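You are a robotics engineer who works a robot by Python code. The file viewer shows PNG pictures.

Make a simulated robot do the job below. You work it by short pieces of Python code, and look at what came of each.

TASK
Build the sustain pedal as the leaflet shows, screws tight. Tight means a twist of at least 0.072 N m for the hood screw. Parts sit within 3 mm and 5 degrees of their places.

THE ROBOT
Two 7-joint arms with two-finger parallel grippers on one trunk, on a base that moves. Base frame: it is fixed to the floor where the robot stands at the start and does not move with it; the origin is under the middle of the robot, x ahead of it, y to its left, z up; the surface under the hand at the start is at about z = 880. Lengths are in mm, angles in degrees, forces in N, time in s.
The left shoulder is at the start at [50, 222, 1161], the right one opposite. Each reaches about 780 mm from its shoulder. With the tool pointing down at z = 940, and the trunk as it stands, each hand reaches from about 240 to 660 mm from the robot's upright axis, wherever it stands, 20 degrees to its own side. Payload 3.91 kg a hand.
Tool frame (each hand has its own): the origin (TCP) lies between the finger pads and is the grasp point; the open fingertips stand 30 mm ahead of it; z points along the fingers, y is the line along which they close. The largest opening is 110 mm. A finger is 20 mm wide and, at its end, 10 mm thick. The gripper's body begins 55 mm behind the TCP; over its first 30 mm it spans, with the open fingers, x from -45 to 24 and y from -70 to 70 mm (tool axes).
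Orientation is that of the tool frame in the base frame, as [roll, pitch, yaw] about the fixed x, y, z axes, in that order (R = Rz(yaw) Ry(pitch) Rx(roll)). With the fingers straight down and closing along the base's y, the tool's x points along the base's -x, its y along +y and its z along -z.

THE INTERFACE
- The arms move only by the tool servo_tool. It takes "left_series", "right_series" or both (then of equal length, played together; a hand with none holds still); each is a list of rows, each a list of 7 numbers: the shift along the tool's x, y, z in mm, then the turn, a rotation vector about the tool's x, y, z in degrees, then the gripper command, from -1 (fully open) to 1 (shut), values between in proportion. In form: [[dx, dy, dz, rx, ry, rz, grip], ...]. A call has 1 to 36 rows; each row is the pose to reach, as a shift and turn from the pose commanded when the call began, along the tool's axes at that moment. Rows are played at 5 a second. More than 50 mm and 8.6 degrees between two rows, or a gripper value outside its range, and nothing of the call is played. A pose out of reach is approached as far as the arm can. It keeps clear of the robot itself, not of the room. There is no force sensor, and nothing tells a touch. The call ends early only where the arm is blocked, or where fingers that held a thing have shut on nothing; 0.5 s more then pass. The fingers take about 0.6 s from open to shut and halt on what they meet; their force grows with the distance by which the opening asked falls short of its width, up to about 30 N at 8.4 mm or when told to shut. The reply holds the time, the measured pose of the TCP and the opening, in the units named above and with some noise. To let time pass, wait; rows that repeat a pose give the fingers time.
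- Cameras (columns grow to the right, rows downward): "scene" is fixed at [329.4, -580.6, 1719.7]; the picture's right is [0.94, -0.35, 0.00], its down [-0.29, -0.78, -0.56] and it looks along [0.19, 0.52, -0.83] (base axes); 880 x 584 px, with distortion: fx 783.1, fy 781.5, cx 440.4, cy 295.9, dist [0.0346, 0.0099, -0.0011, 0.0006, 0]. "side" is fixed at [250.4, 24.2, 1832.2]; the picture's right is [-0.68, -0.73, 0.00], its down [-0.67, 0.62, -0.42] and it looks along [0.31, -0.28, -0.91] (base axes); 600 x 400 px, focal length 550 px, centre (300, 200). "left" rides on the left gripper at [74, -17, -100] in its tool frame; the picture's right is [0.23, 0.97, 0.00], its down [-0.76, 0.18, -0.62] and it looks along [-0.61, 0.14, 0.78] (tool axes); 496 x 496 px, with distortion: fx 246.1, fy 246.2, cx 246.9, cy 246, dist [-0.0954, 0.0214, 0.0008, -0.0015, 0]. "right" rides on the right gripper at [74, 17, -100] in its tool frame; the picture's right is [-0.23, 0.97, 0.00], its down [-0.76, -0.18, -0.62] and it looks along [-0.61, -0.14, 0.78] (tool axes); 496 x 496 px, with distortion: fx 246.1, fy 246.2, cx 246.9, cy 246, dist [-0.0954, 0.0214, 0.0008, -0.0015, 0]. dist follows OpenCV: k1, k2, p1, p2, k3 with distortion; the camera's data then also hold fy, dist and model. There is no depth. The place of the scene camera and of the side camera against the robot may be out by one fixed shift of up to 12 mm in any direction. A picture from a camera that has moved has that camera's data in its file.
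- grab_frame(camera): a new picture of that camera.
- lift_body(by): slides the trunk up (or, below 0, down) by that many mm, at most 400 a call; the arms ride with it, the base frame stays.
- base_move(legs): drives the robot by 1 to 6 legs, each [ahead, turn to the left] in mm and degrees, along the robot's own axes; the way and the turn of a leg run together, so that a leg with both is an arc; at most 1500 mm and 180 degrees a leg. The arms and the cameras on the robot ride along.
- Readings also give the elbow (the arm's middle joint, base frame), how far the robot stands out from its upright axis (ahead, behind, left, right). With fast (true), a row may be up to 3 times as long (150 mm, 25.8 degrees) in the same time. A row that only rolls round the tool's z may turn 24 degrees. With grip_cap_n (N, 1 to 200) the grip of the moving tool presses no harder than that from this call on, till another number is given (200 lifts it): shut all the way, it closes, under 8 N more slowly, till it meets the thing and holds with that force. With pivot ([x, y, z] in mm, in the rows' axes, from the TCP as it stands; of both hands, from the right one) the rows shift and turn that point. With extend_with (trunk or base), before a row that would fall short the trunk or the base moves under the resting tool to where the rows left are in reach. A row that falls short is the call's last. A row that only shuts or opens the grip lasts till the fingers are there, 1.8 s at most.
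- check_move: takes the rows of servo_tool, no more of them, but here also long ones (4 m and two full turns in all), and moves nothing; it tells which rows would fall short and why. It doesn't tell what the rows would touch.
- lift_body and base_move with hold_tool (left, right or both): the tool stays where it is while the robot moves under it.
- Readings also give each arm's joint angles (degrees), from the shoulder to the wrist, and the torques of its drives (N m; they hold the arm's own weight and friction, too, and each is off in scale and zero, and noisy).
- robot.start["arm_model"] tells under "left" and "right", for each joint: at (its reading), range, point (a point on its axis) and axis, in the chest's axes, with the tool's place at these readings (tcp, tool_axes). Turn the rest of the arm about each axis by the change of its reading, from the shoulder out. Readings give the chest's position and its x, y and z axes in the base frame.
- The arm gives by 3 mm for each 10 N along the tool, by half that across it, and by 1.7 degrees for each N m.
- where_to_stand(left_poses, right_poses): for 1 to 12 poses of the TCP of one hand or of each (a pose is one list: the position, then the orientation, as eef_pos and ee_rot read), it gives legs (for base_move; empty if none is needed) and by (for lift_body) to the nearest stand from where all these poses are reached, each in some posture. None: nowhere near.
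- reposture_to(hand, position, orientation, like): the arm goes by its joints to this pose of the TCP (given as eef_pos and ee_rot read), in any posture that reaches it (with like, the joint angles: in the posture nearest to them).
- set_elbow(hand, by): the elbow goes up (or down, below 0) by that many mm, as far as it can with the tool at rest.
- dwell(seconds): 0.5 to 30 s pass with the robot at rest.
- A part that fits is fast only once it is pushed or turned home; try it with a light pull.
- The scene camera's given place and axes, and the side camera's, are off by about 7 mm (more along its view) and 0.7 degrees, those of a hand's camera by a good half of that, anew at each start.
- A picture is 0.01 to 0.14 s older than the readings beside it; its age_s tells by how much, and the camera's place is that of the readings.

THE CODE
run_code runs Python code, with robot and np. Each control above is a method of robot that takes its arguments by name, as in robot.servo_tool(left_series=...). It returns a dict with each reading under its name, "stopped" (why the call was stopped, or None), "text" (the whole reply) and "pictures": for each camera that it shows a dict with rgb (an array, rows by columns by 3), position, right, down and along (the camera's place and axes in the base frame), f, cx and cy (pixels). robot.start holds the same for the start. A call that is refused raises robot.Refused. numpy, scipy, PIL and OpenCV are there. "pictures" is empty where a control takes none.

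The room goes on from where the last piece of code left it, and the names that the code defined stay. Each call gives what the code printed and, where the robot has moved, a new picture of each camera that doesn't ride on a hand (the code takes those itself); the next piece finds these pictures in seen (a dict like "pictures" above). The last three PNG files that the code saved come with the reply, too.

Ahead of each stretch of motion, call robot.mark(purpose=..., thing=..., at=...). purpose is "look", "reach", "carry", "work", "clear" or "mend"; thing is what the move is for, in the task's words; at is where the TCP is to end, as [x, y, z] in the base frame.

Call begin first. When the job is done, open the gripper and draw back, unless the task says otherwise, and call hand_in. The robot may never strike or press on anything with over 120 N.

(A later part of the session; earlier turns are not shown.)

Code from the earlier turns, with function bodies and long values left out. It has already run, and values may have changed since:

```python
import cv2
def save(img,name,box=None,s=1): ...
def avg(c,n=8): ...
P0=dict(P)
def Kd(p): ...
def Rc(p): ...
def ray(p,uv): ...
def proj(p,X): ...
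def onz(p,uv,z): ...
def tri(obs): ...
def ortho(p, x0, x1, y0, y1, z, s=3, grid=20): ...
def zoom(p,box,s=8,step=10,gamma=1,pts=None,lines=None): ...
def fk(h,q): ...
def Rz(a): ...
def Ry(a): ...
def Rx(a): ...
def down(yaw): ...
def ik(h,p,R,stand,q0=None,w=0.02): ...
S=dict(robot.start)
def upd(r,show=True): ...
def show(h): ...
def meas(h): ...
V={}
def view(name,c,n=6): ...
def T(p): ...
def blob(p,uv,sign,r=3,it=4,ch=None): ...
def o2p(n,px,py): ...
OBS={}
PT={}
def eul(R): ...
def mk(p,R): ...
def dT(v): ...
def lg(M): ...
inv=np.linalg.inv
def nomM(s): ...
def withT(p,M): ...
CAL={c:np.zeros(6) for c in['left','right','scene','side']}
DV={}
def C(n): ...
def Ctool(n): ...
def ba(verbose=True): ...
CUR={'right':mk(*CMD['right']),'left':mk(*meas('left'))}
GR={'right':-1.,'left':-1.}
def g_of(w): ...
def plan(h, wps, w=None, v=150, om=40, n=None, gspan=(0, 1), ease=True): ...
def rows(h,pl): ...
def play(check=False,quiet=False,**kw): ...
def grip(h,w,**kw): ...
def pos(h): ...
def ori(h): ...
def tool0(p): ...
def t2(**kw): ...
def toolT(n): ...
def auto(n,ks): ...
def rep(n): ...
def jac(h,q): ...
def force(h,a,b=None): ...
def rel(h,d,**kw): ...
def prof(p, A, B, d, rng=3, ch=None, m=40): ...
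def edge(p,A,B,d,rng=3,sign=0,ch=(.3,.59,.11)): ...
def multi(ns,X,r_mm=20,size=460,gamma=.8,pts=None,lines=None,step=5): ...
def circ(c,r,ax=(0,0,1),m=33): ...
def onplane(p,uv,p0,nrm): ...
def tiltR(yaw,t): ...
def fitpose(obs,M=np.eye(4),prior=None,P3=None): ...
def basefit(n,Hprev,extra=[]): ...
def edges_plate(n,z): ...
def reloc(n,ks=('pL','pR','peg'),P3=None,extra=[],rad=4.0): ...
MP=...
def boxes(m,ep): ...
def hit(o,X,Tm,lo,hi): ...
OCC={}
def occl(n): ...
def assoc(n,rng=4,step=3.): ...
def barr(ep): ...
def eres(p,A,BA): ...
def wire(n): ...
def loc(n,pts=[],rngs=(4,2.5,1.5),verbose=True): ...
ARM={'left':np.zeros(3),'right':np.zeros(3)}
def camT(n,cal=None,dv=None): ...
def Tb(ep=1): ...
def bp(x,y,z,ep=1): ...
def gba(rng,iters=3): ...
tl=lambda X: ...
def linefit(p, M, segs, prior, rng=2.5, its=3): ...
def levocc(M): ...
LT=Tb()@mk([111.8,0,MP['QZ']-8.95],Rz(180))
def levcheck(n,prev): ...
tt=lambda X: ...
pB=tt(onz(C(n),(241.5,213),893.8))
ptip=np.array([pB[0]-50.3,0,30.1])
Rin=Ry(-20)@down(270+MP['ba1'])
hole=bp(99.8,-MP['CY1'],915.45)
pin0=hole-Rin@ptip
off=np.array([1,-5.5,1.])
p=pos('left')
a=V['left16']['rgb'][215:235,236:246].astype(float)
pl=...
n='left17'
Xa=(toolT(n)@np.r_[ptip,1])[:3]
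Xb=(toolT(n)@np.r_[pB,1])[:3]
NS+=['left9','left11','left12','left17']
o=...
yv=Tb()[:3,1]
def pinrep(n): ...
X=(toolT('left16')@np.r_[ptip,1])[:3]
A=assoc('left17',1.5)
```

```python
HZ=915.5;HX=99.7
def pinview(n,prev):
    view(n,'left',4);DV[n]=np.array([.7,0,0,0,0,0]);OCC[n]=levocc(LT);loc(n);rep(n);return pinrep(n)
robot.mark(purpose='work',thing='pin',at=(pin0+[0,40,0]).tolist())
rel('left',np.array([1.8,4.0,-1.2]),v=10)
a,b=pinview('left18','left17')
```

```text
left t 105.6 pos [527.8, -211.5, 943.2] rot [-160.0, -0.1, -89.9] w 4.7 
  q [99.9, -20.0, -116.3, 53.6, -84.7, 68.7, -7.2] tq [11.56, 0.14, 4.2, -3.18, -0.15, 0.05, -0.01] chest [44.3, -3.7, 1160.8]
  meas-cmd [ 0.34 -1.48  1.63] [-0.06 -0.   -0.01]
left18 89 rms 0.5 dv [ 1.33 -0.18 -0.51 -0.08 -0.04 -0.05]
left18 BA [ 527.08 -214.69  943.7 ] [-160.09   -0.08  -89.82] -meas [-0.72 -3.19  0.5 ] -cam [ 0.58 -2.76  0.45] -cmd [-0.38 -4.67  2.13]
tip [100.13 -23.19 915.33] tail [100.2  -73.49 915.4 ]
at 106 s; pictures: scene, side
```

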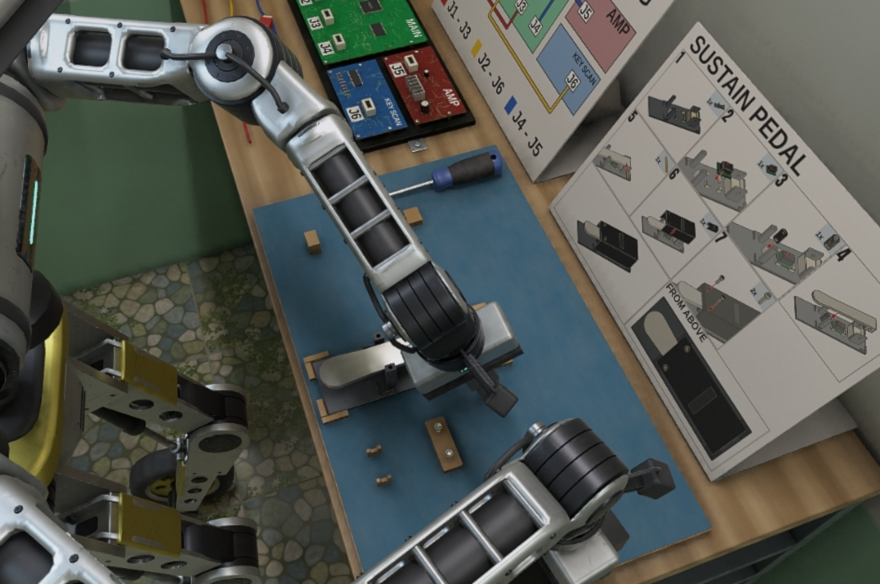

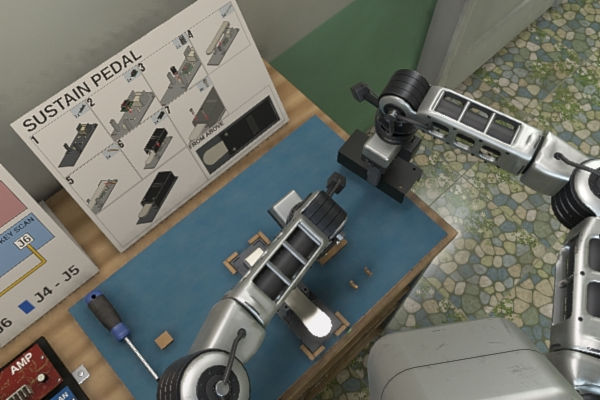

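```python
sp0=dict(S)
rel('left',np.array([-.2,5.8,0.1]),v=9)
print(force('left',sp0))
a,b=pinview('left19','left18')
def tails(ns): save(np.hstack([zoom(V[k],(180,195,270,295),5,10,0.6) for k in ns]),'a.png')
tails(['left18','left19'])
```

```text
left t 107.0 pos [527.4, -207.2, 943.2] rot [-160.0, -0.1, -89.9] w 4.7 
  q [100.6, -18.5, -116.4, 56.3, -85.0, 68.2, -6.1] tq [11.91, 0.54, 4.31, -2.84, -0.1, 0.06, -0.04] chest [44.2, -3.6, 1160.8]
  meas-cmd [ 0.14 -2.98  1.53] [-0.06 -0.   -0.01]
[-0.51  0.14  0.45]
left19 111 rms 0.65 dv [ 0.07 -0.05 -0.87 -0.14 -0.02 -0.05]
left19 BA [ 526.5  -208.25  943.85] [-160.14   -0.1   -89.8 ] -meas [-0.9  -1.05  0.65] -cam [ 0.47 -2.04  1.52] -cmd [-0.76 -4.03  2.18]
tip [ 99.52 -16.76 915.45] tail [ 99.6  -67.06 915.54]
at 107 s; pictures: scene, side, a.png
```

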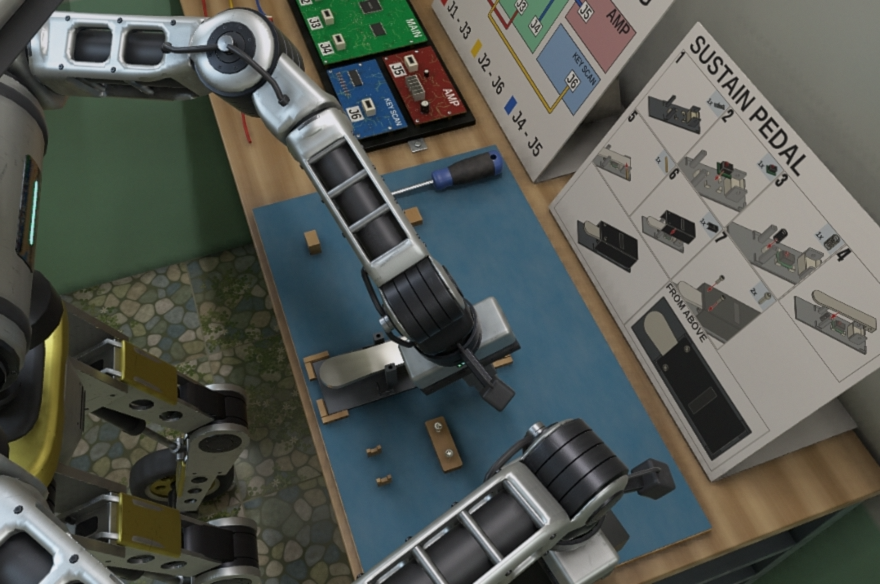

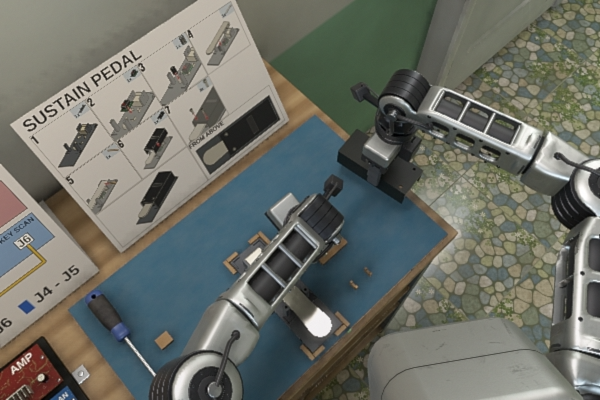

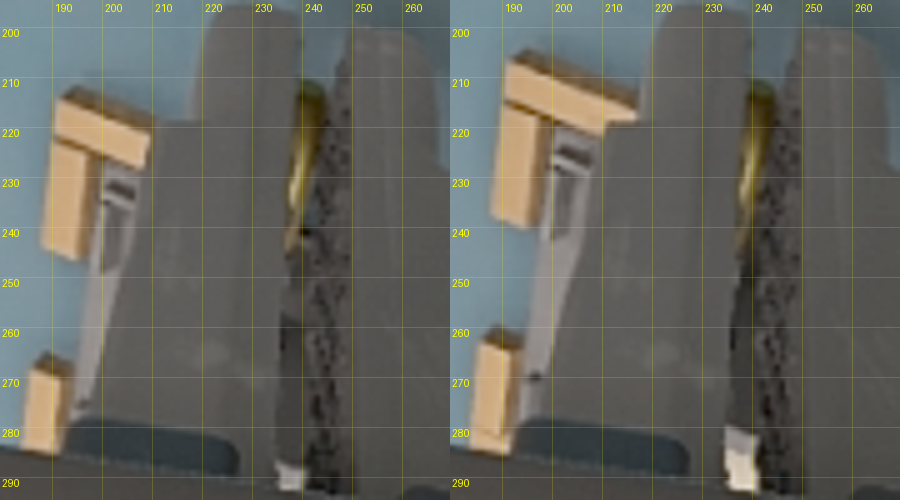

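```python
k=20
for step in(7,24):
    rel('left',np.array([.4*(HX-b[0]),step,.4*(HZ-b[2])]),v=16,quiet=True)
    F=force('left',sp0);print('F',F,S['left_width'])
    a,b=pinview('left%d'%k,None);k+=1
    if np.linalg.norm(F)>4: break
tails(['left%d'%i for i in range(19,k)])
```

```text
F [-0.18  0.05 -0.44] 4.7
left20 126 rms 0.58 dv [ 0.53 -0.16 -0.08 -0.04  0.07 -0.07]
left20 BA [ 527.22 -200.99  943.55] [-160.03   -0.17  -89.83] -meas [-0.48 -2.29 -0.55] -cam [ 0.17 -2.36  1.01] -cmd [-0.08 -3.76  1.89]
tip [100.33  -9.54 915.1 ] tail [100.39 -59.84 915.25]
F [-0.95  1.09 -0.29] 4.7
left21 106 rms 0.37 dv [ 0.79 -0.35 -0.13  0.01  0.26 -0.19]
left21 BA [ 526.71 -177.78  943.3 ] [-159.94   -0.4   -89.86] -meas [ 0.11 -2.28  0.6 ] -cam [ 0.27 -2.12 -0.05] -cmd [-0.32 -4.56  1.54]
tip [ 99.93  13.56 914.67] tail [ 99.96 -36.74 915.02]
at 110 s; pictures: scene, side, a.png
```

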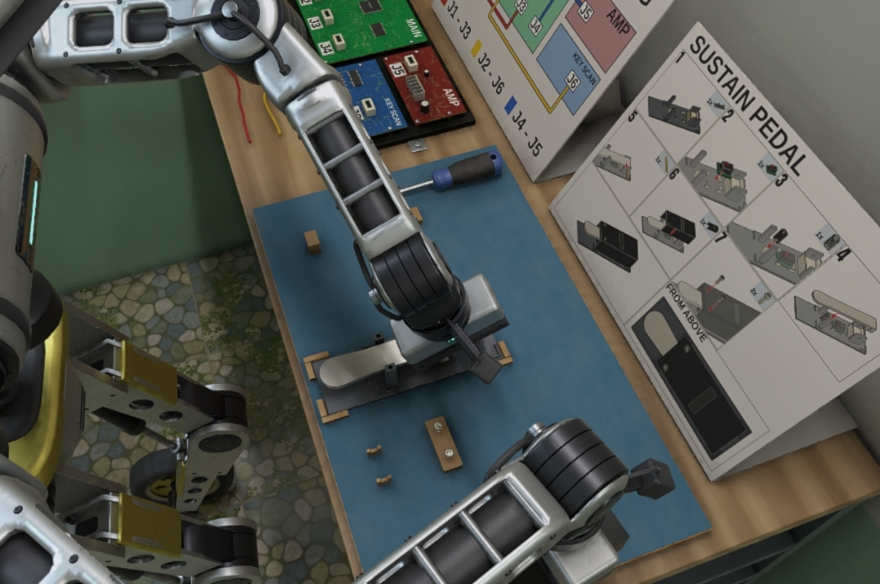

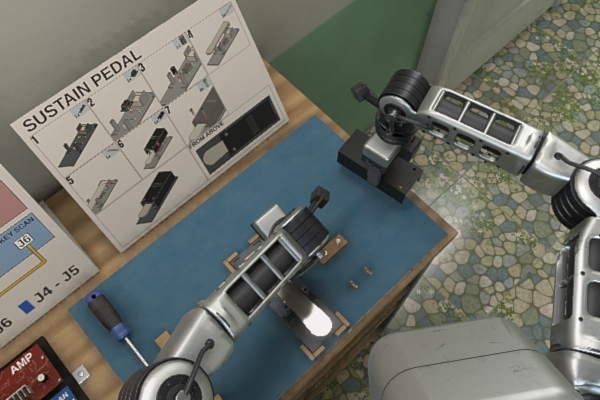

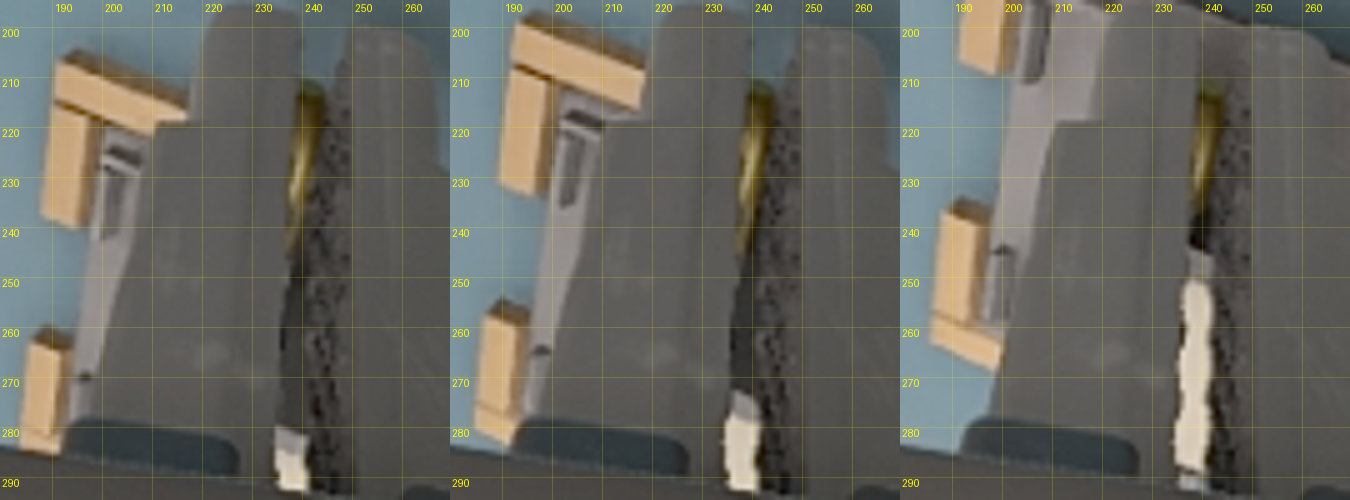

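```python
rel('left',np.array([0,5.4,.3]),v=12,quiet=True)
print('F',force('left',sp0),S['left_width'])
a,b=pinview('left22',None)
tails(['left21','left22'])
```

```text
F [-2.44  0.89  0.4 ] 4.7
left22 105 rms 0.46 dv [ 0.68 -0.13 -0.06 -0.01  0.19 -0.18]
left22 BA [ 526.26 -172.35  943.3 ] [-159.97   -0.32  -89.84] -meas [-0.04 -1.95  0.6 ] -cam [ 0.56 -2.29 -0.19] -cmd [-0.76 -4.53  1.25]
tip [ 99.46  19.03 914.74] tail [ 99.51 -31.27 915.02]
at 111 s; pictures: scene, side, a.png
```

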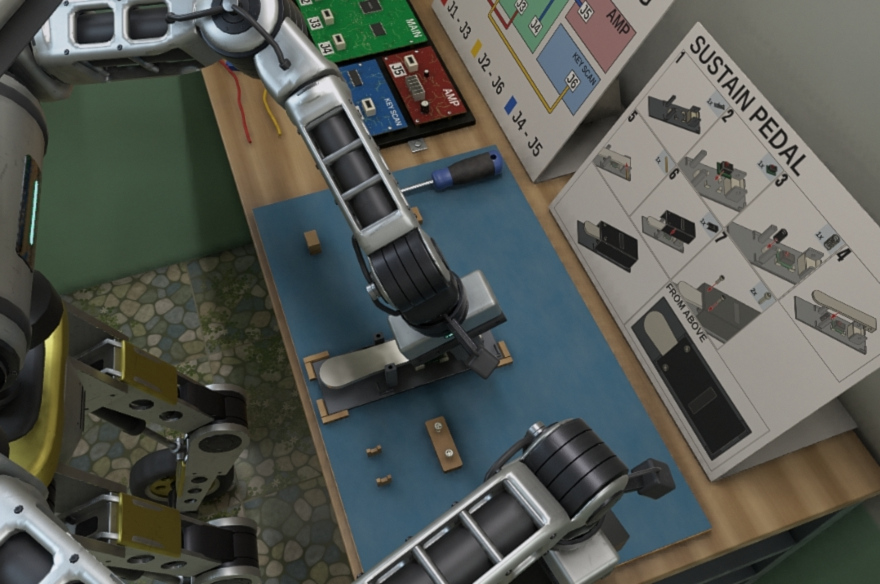

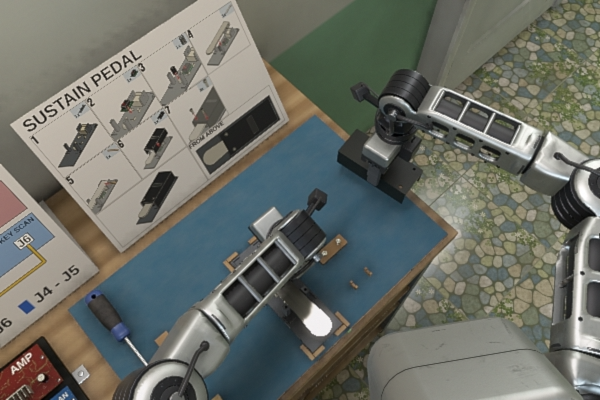

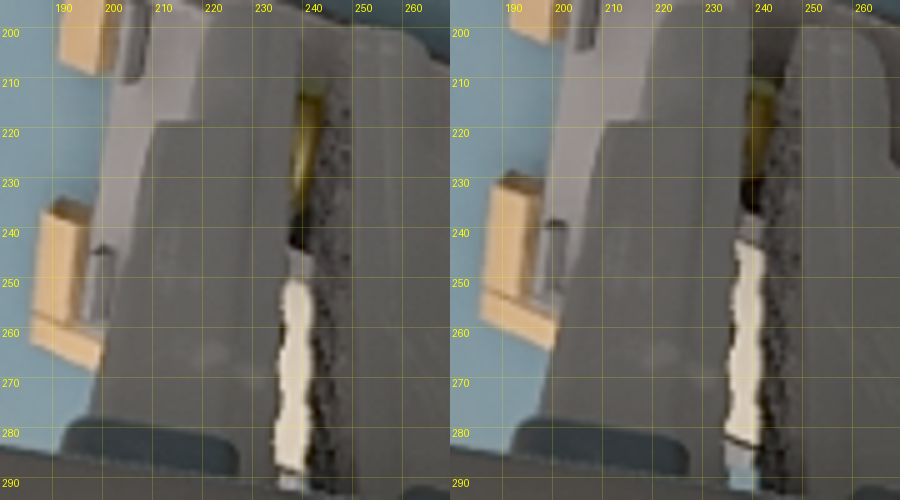

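```python
grip('left',14,quiet=True); assert S['left_width']>11
p=pos('left');R=ori('left')
play(left=plan('left',[(p+[0,-12.5,0]+R[:,2]*3,None)],v=25))
n='left23';a,b=pinview(n,None)
X=onz(C(n),(238,230),HZ)
save(zoom(V[n],(190,190,290,290),8,10,0.5,lines=wire(n)+[proj(C(n),circ(bp(HX,y,HZ),r_,(0,1,0))) for y,r_ in[(-31.3,1.8),(-21,2.5)]]),'a.png')
```

```text
left t 112.9 pos [528.1, -181.6, 940.1] rot [-160.1, -0.2, -89.9] w 13.7 
  q [102.0, -13.7, -117.0, 63.7, -86.3, 66.8, -3.5] tq [11.75, 0.22, 4.8, -2.71, -0.12, 0.1, -0.06] chest [44.3, -3.7, 1160.8]
  meas-cmd [ 0.05 -1.28  0.87] [-0.16  0.1  -0.01]
left23 90 rms 0.36 dv [ 1.36 -0.32 -0.36  0.    0.1  -0.11]
left23 BA [ 527.74 -184.84  941.12] [-160.04   -0.26  -89.8 ] -meas [-0.36 -3.24  1.02] -cam [ 0.67 -3.1  -0.55] -cmd [-0.31 -4.52  1.88]
tip [100.85   6.57 912.6 ] tail [100.93 -43.73 912.82]
at 113 s; pictures: scene, side, a.png
```

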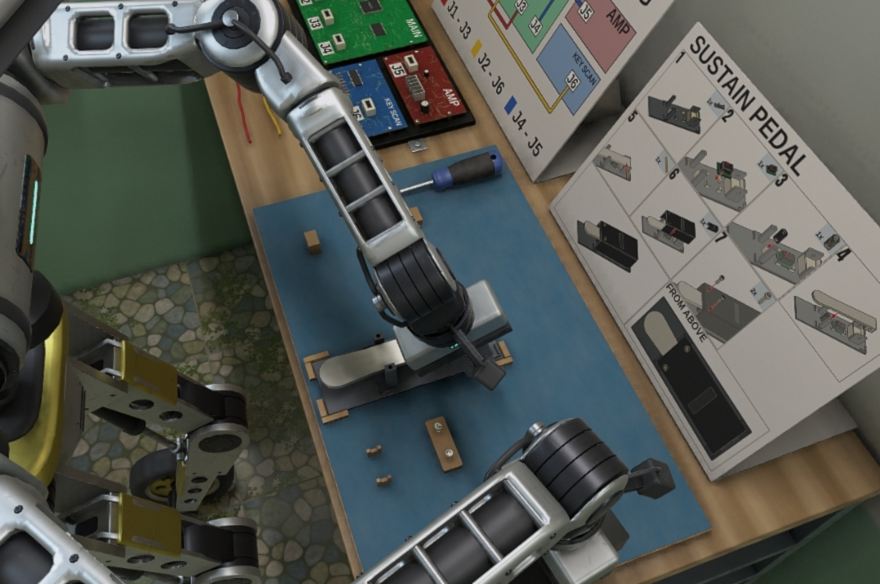

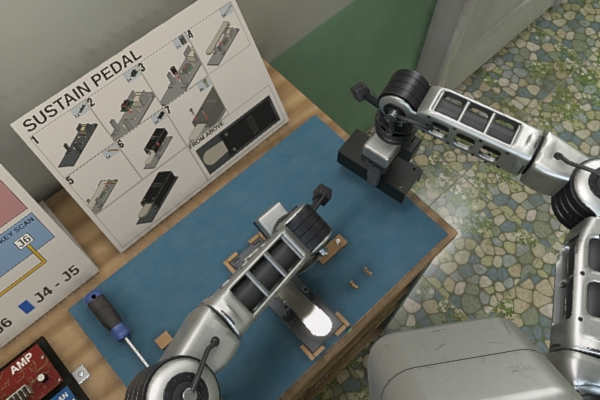

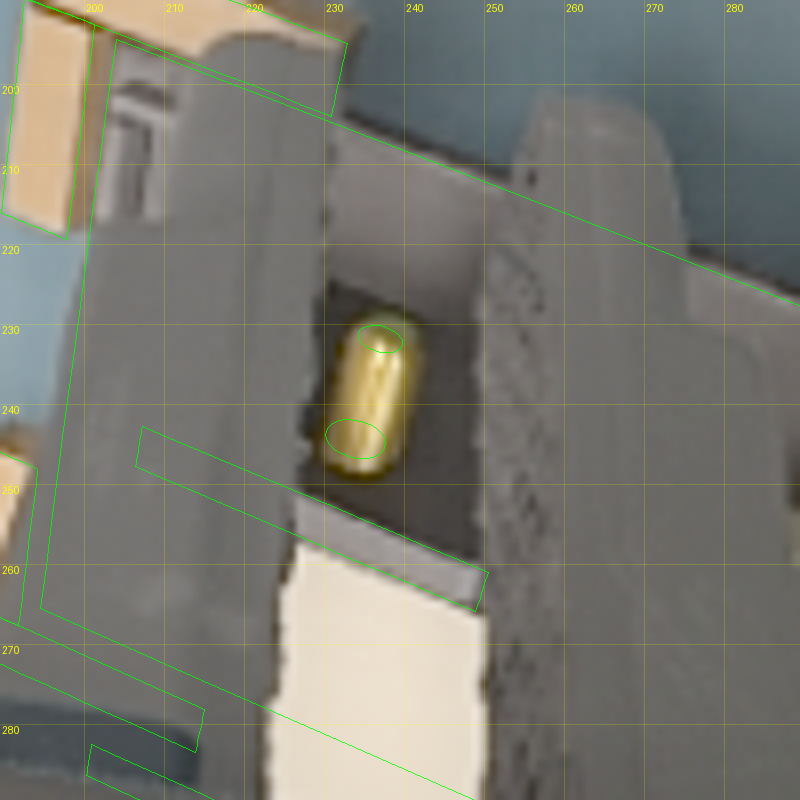

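```python
p=pos('left');R=ori('left');s0=dict(S)
q=p-R[:,1]*4+R[:,2]*1.5
pl=plan('left',[(q,None)],w=0,n=2)
CURsave=CUR['left'].copy();GRs=GR['left'];CUR['left']=pl[-1][0];GR['left']=1.
pl+=plan('left',[(q+[0,9.2,0],None)],v=10);CUR['left']=CURsave;GR['left']=GRs
play(left=pl);print(force('left',s0))
n='left24';pinview(n,None);print('TCP local',tl(toolT(n)[:3,3]))
view('scene25','scene');view('side25','side')
save(zoom(V[n],(170,170,290,290),6,10,0.5,lines=wire(n)),'a.png')
save(multi(['scene25','side25'],bp(HX,10,HZ),40,500,.5,pts=[bp(HX,25,HZ)]),'b.png')
```

```text
left t 114.8 pos [532.8, -173.2, 940.8] rot [-159.9, -0.2, -90.1] w 0.1 
  q [102.3, -12.1, -117.2, 65.1, -86.6, 66.3, -3.7] tq [12.18, 0.32, 4.71, -2.55, -0.11, 0.08, -0.01] chest [44.3, -3.7, 1160.8]
  meas-cmd [ 0.48 -2.09  1.61] [-0.16 -0.1  -0.21]
[-0.08  0.    0.1 ]
left24 96 rms 0.41 dv [ 1.55 -0.55  0.03 -0.04  0.11 -0.2 ]
left24 BA [ 532.43 -176.34  940.94] [-160.     -0.31  -89.8 ] -meas [-0.37 -3.14  0.14] -cam [ 1.59 -2.87  0.06] -cmd [ 0.1  -5.22  1.74]
tip [105.58  15.04 912.38] tail [105.65 -35.26 912.65]
TCP local [ 95.36 -36.1  940.94]
at 115 s; pictures: scene, side, a.png, b.png
```

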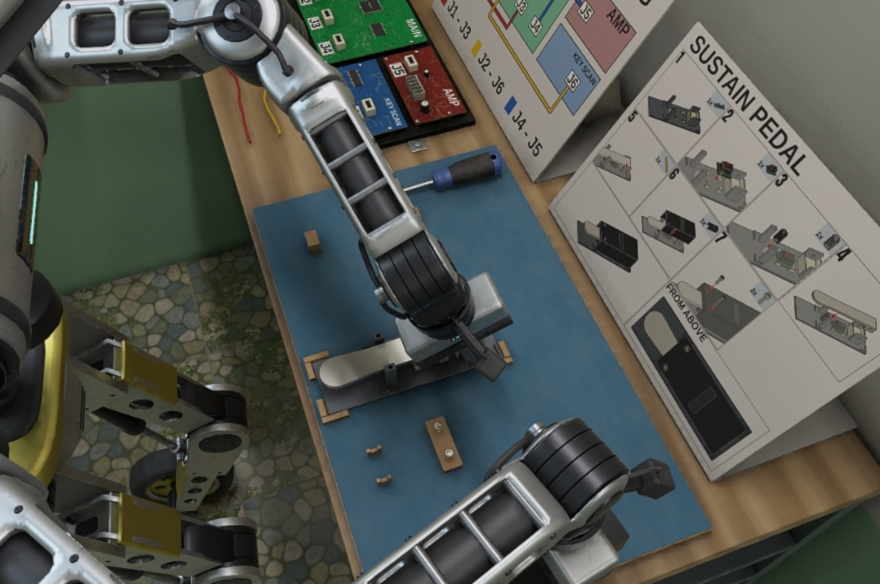

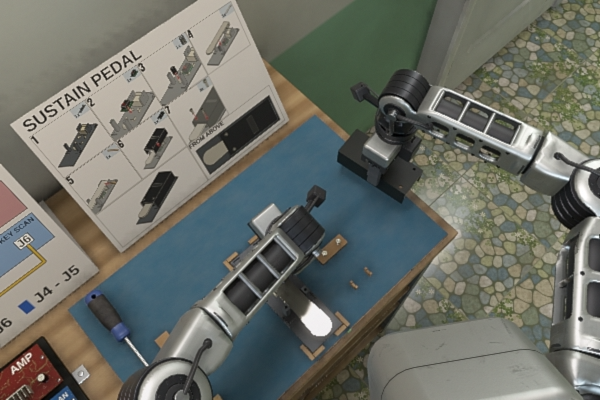

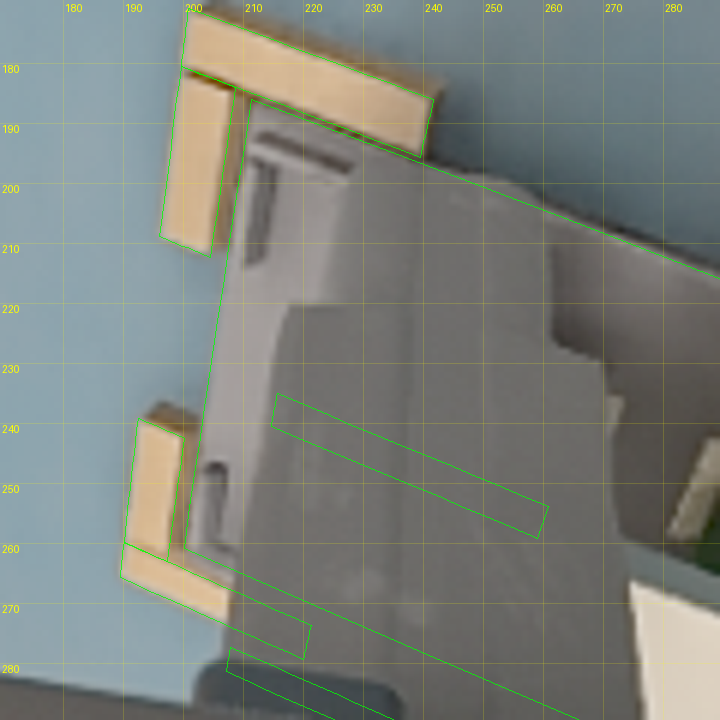

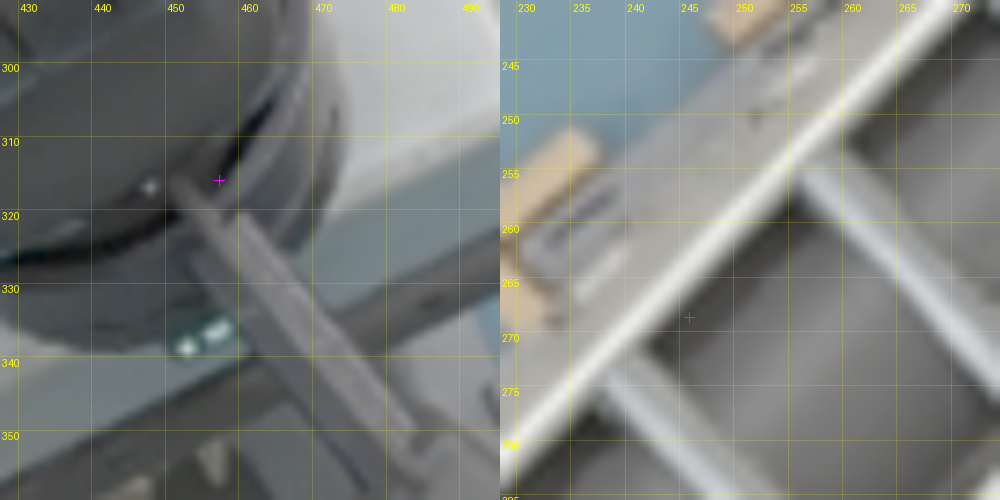

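```python
rel('left',np.array([0,1.1,0]),n=2,quiet=True);print(force('left',s0))
n='left25';pinview(n,None);print('TCP local',tl(toolT(n)[:3,3]))
robot.mark(purpose='clear',thing='pin',at=[530,-165,975])
p=pos('left')
play(left=plan('left',[(p+[0,-3.5,2],None),(p+[-2,-3.5,22],None),(p+[-8,8,36],Ry(-15)@down(270))],v=50,w=34,gspan=(.3,1)))
n='left26';pinview(n,None)
save(zoom(V[n],(180,160,310,290),8,10,0.5,lines=wire(n)+[proj(C(n),circ(bp(HX,y,HZ),r_,(0,1,0))) for y,r_ in[(-25.1,1.8),(-21,2.5),(25.1,1.8)]]),'a.png')
```

```text
[ 0.17 -0.18 -1.14]
left25 91 rms 0.3 dv [ 0.22  0.17  0.21 -0.05  0.15 -0.13]
left25 BA [ 532.69 -174.18  941.05] [-160.05   -0.31  -89.87] -meas [-1.31 -1.78 -0.45] -cam [-0.15 -1.04 -1.08] -cmd [ 0.37 -4.17  1.86]
tip [105.88  17.18 912.48] tail [105.9  -33.12 912.75]
TCP local [ 95.63 -33.94 941.05]
left t 117.2 pos [525.4, -163.8, 975.9] rot [-164.9, -0.2, -90.0] w 34.0 
  q [105.3, -8.7, -112.6, 66.7, -81.0, 71.3, -8.0] tq [12.59, 0.57, 4.69, -2.74, -0.02, 0.08, -0.05] chest [44.3, -3.8, 1160.8]
  meas-cmd [ 1.08 -1.79  0.71] [-0.2 -0.1  0. ]
left26 155 rms 0.64 dv [ 0.7  -0.82 -0.1   0.01  0.19 -0.08]
left26 BA [ 525.2  -166.29  976.98] [-164.92   -0.32  -89.93] -meas [-0.2  -2.49  1.08] -cam [ 0.92 -1.75 -1.16] -cmd [ 0.88 -4.28  1.78]
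tip [ 96.02  25.07 947.63] tail [ 95.98 -25.23 947.91]
at 117 s; pictures: scene, side, a.png
```

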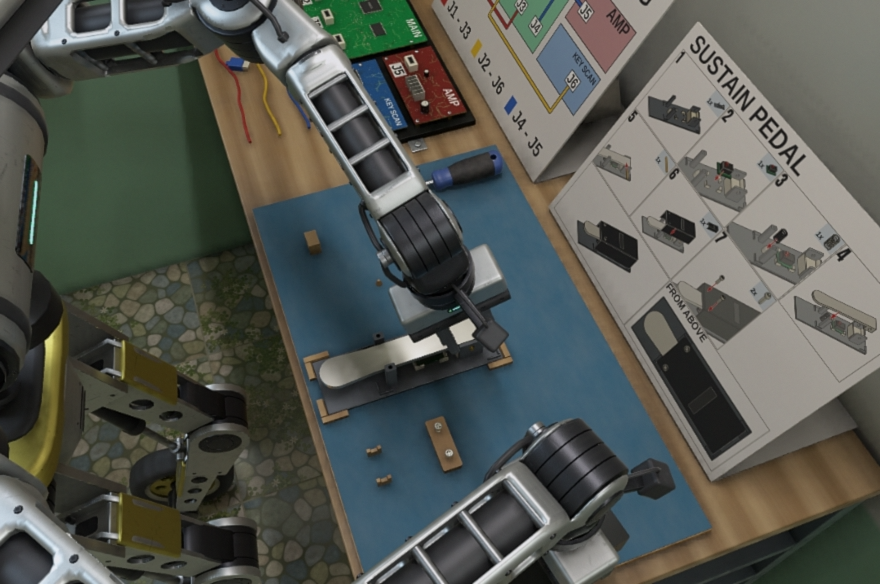

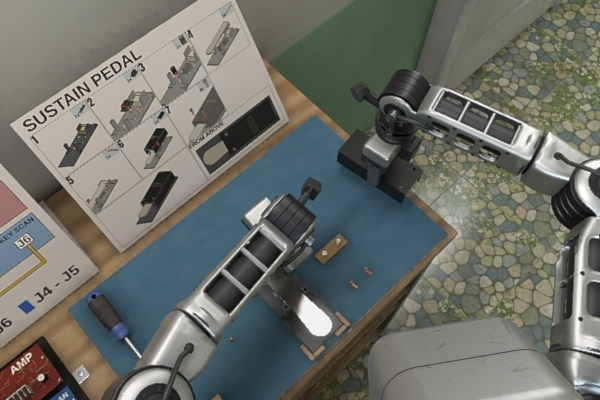

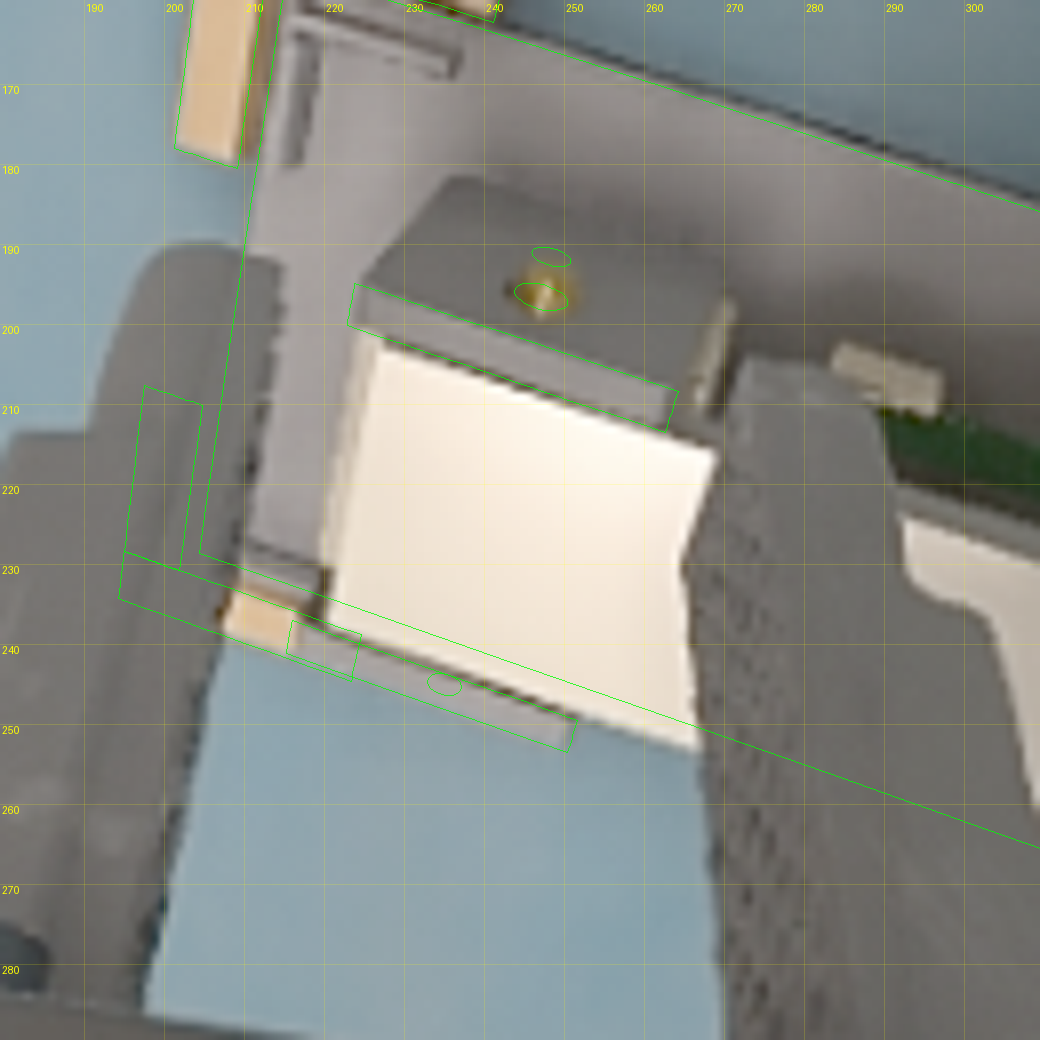

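```python
play(left=plan('left',[([532,-90,974],Ry(-6)@down(270))],v=100,w=40))
n='left27';pinview(n,None);view('scene27','scene');view('side27','side')
save(zoom(V[n],(210,70,310,180),10,10,0.5,lines=[proj(C(n),circ(bp(HX,y,HZ),r_,(0,1,0))) for y,r_ in[(-25.1,1.8),(25.1,1.8)]]),'a.png')
save(np.hstack([ortho(C(k),515,560,-175,-105,HZ,7,5) for k in('left27','scene27','side27')]),'b.png')
w=cv2.warpPerspective(P0['scene']['rgb'],np.array([[2.2,0,0],[0,2.2,-900],[0,0,1]])@cv2.getPerspectiveTransform(np.float32([[540+427/3,10+122/3],[540+37/3,10+598/3],[540+503/3,10+1385/3],[540+885/3,10+1122/3]]),np.float32([[20,20],[20,1020],[1620,1020],[1620,353]])),(1750,620),flags=cv2.INTER_LANCZOS4)
save(w,'c.png',None,.8)
```

```text
left t 118.7 pos [530.3, -91.3, 974.7] rot [-173.9, -0.2, -90.1] w 40.1 
  q [104.7, 4.5, -111.0, 75.1, -76.3, 73.6, -14.7] tq [13.17, -0.72, 5.66, -2.0, 0.02, 0.03, 0.01] chest [44.3, -3.7, 1160.8]
  meas-cmd [-1.7 -1.3  0.7] [-0.2 -0.1 -0.1]
left27 179 rms 0.81 dv [ 1.81 -0.33  0.6   0.04 -0.02  0.  ]
left27 BA [531.03 -95.16 974.57] [-173.91   -0.08  -90.02] -meas [ 0.73 -3.86 -0.13] -cam [ 0.88 -2.85 -0.66] -cmd [-0.97 -5.16  0.57]
tip [ 97.42  96.31 944.57] tail [ 97.31  46.01 944.63]
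at 119 s; pictures: scene, side, a.png, b.png, c.png
```

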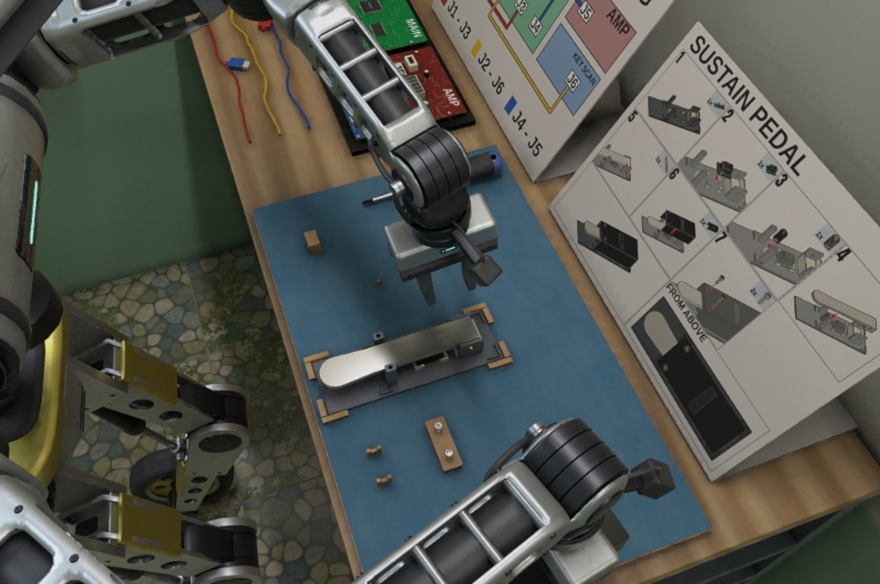

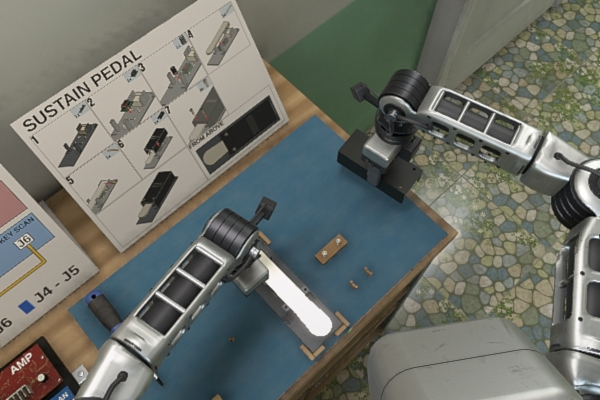

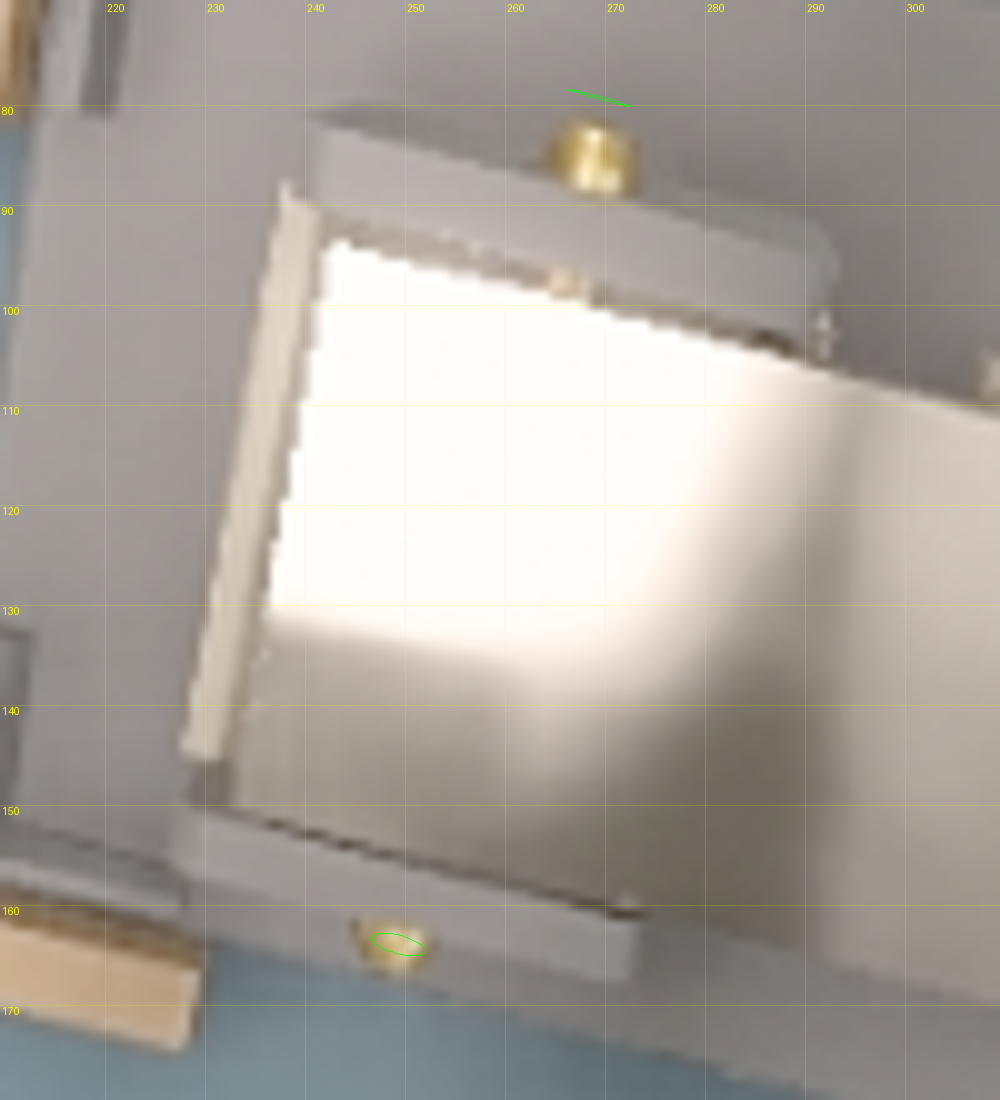

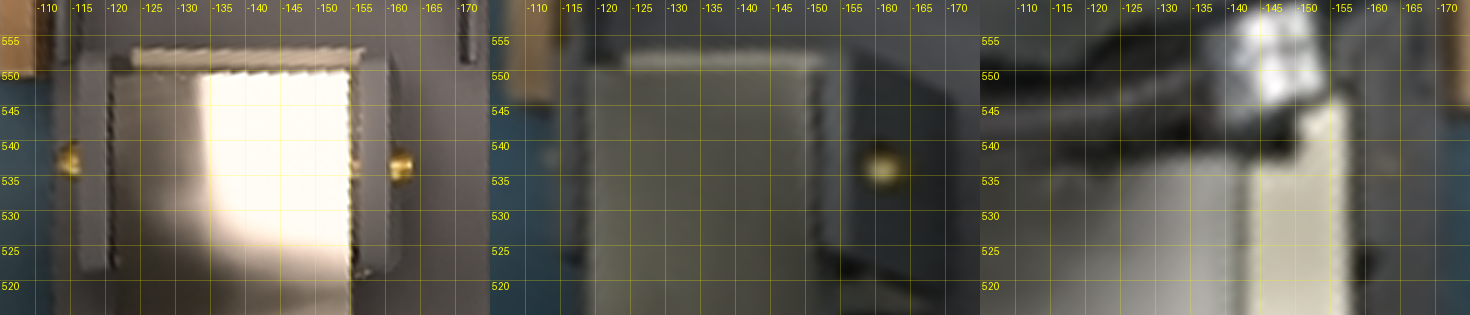

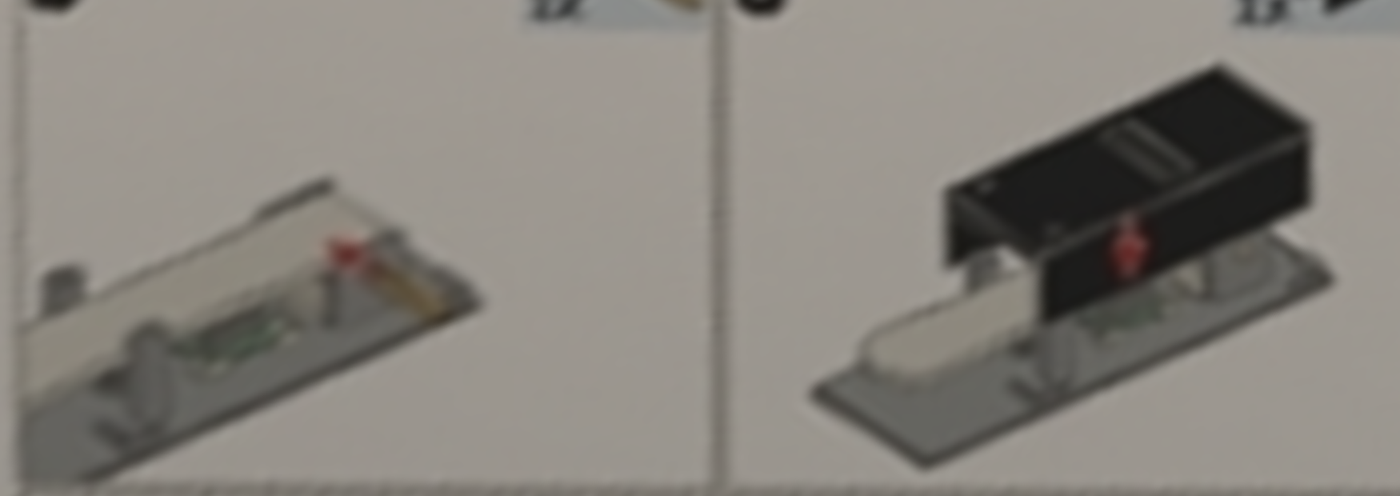

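```python
R=ori('left'); o_=toolT('left27')[:3,3]-pos('left'); o_=.5*o_+.5*np.array([0,-4.5,1.2])
tg=bp(HX-4.5,40.5,HZ-4.5)-R[:,2]*31-o_
robot.mark(purpose='mend',thing='pin',at=(tg+o_-[0,5.5,0]).tolist())
play(left=plan('left',[(tg+[0,1,20],None),(tg,None)],v=45,w=0,gspan=(0,.5)))
n='left28';pinview(n,None);y=tl(toolT(n)[:3,3]);print('TCP local',y)
rel('left',np.array([0,35.4-y[1],0]),v=7,quiet=True)
n='left29';pinview(n,None);y=tl(toolT(n)[:3,3]);print('TCP local',y)
save(np.hstack([ortho(C(k),515,560,-175,-105,HZ,10,5) for k in('left28','left29')]),'b.png')
```

```text
left t 120.2 pos [530.4, -96.4, 942.0] rot [-173.8, -0.1, -90.0] w 0.0 
  q [101.3, 3.1, -112.8, 74.0, -78.6, 70.8, -13.8] tq [12.43, 0.01, 5.56, -1.9, 0.01, -0.09, 0.02] chest [44.3, -3.7, 1160.8]
  meas-cmd [ 1.03 -1.49  1.05] [-0.1 -0.2  0. ]
left28 162 rms 0.72 dv [ 1.42 -0.66  0.58  0.09 -0.18  0.09]
left28 BA [530.09 -99.63 941.69] [-173.78    0.14  -90.05] -meas [-0.31 -3.23 -0.31] -cam [ 1.19 -3.03 -0.4 ] -cmd [ 0.72 -4.72  0.74]
tip [ 96.57  91.96 911.89] tail [ 96.43  41.66 911.77]
TCP local [ 93.17  40.62 941.69]
left29 144 rms 0.61 dv [ 0.84 -0.45  0.64  0.12 -0.04  0.08]
left29 BA [ 529.38 -104.21  941.44] [-173.86   -0.02  -90.02] -meas [-0.12 -2.91 -0.16] -cam [ 1.21 -2.   -0.58] -cmd [ 0.02 -4.09  0.49]
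tip [ 95.78  87.29 911.49] tail [ 95.67  36.99 911.51]
TCP local [ 92.45  36.03 941.44]
at 122 s; pictures: scene, side, b.png
```

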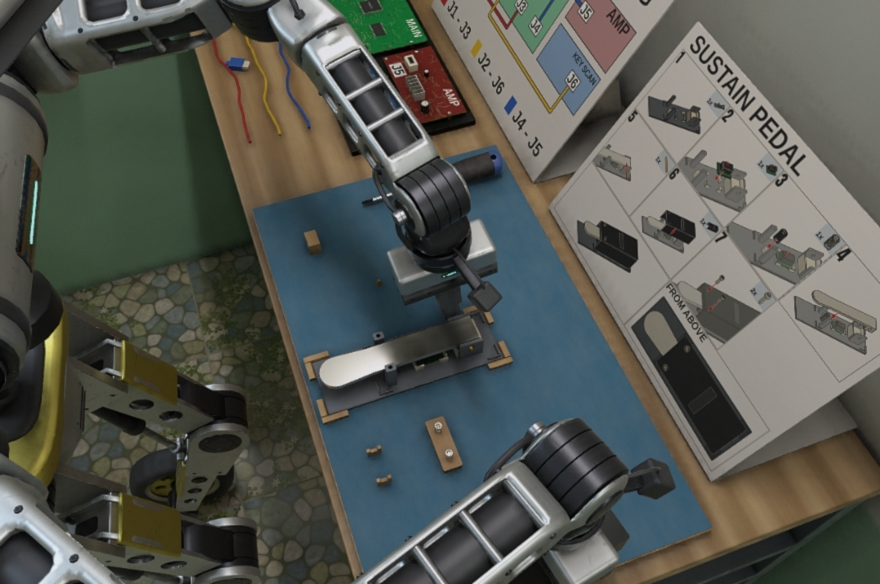

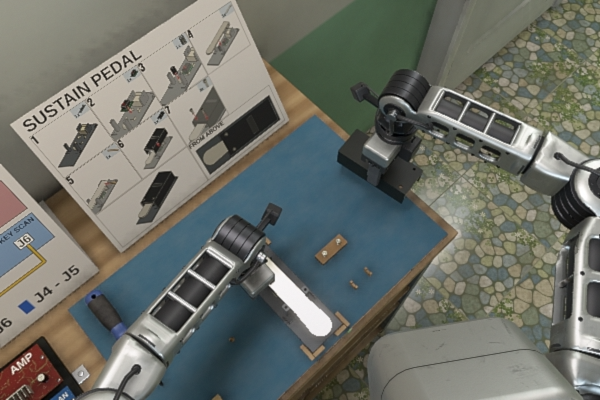

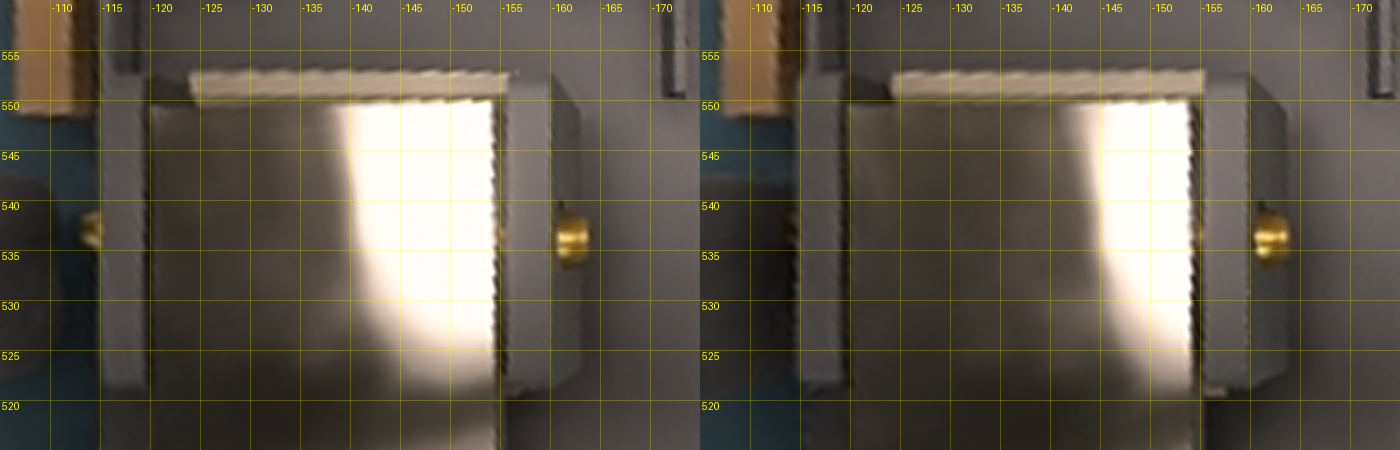

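```python
s0=dict(S)
rel('left',np.array([0,-1.4,0]),n=3,quiet=True);print(force('left',s0))
n='left30';pinview(n,None);y=tl(toolT(n)[:3,3]);print('TCP local',y)
save(np.hstack([ortho(C(k),515,560,-175,-105,HZ,10,5) for k in('left29','left30')]),'b.png')
```

```text
[ 0.1  -0.01  0.73]
left30 149 rms 0.64 dv [ 0.94 -0.83  0.39  0.08  0.01  0.04]
left30 BA [ 530.11 -105.53  941.44] [-173.87   -0.06  -90.02] -meas [ 0.11 -2.53  0.54] -cam [ 1.09 -3.42 -0.55] -cmd [ 0.74 -4.01  0.49]
tip [ 96.51  85.95 911.46] tail [ 96.39  35.65 911.51]
TCP local [ 93.17  34.71 941.44]
at 123 s; pictures: scene, side, b.png
```

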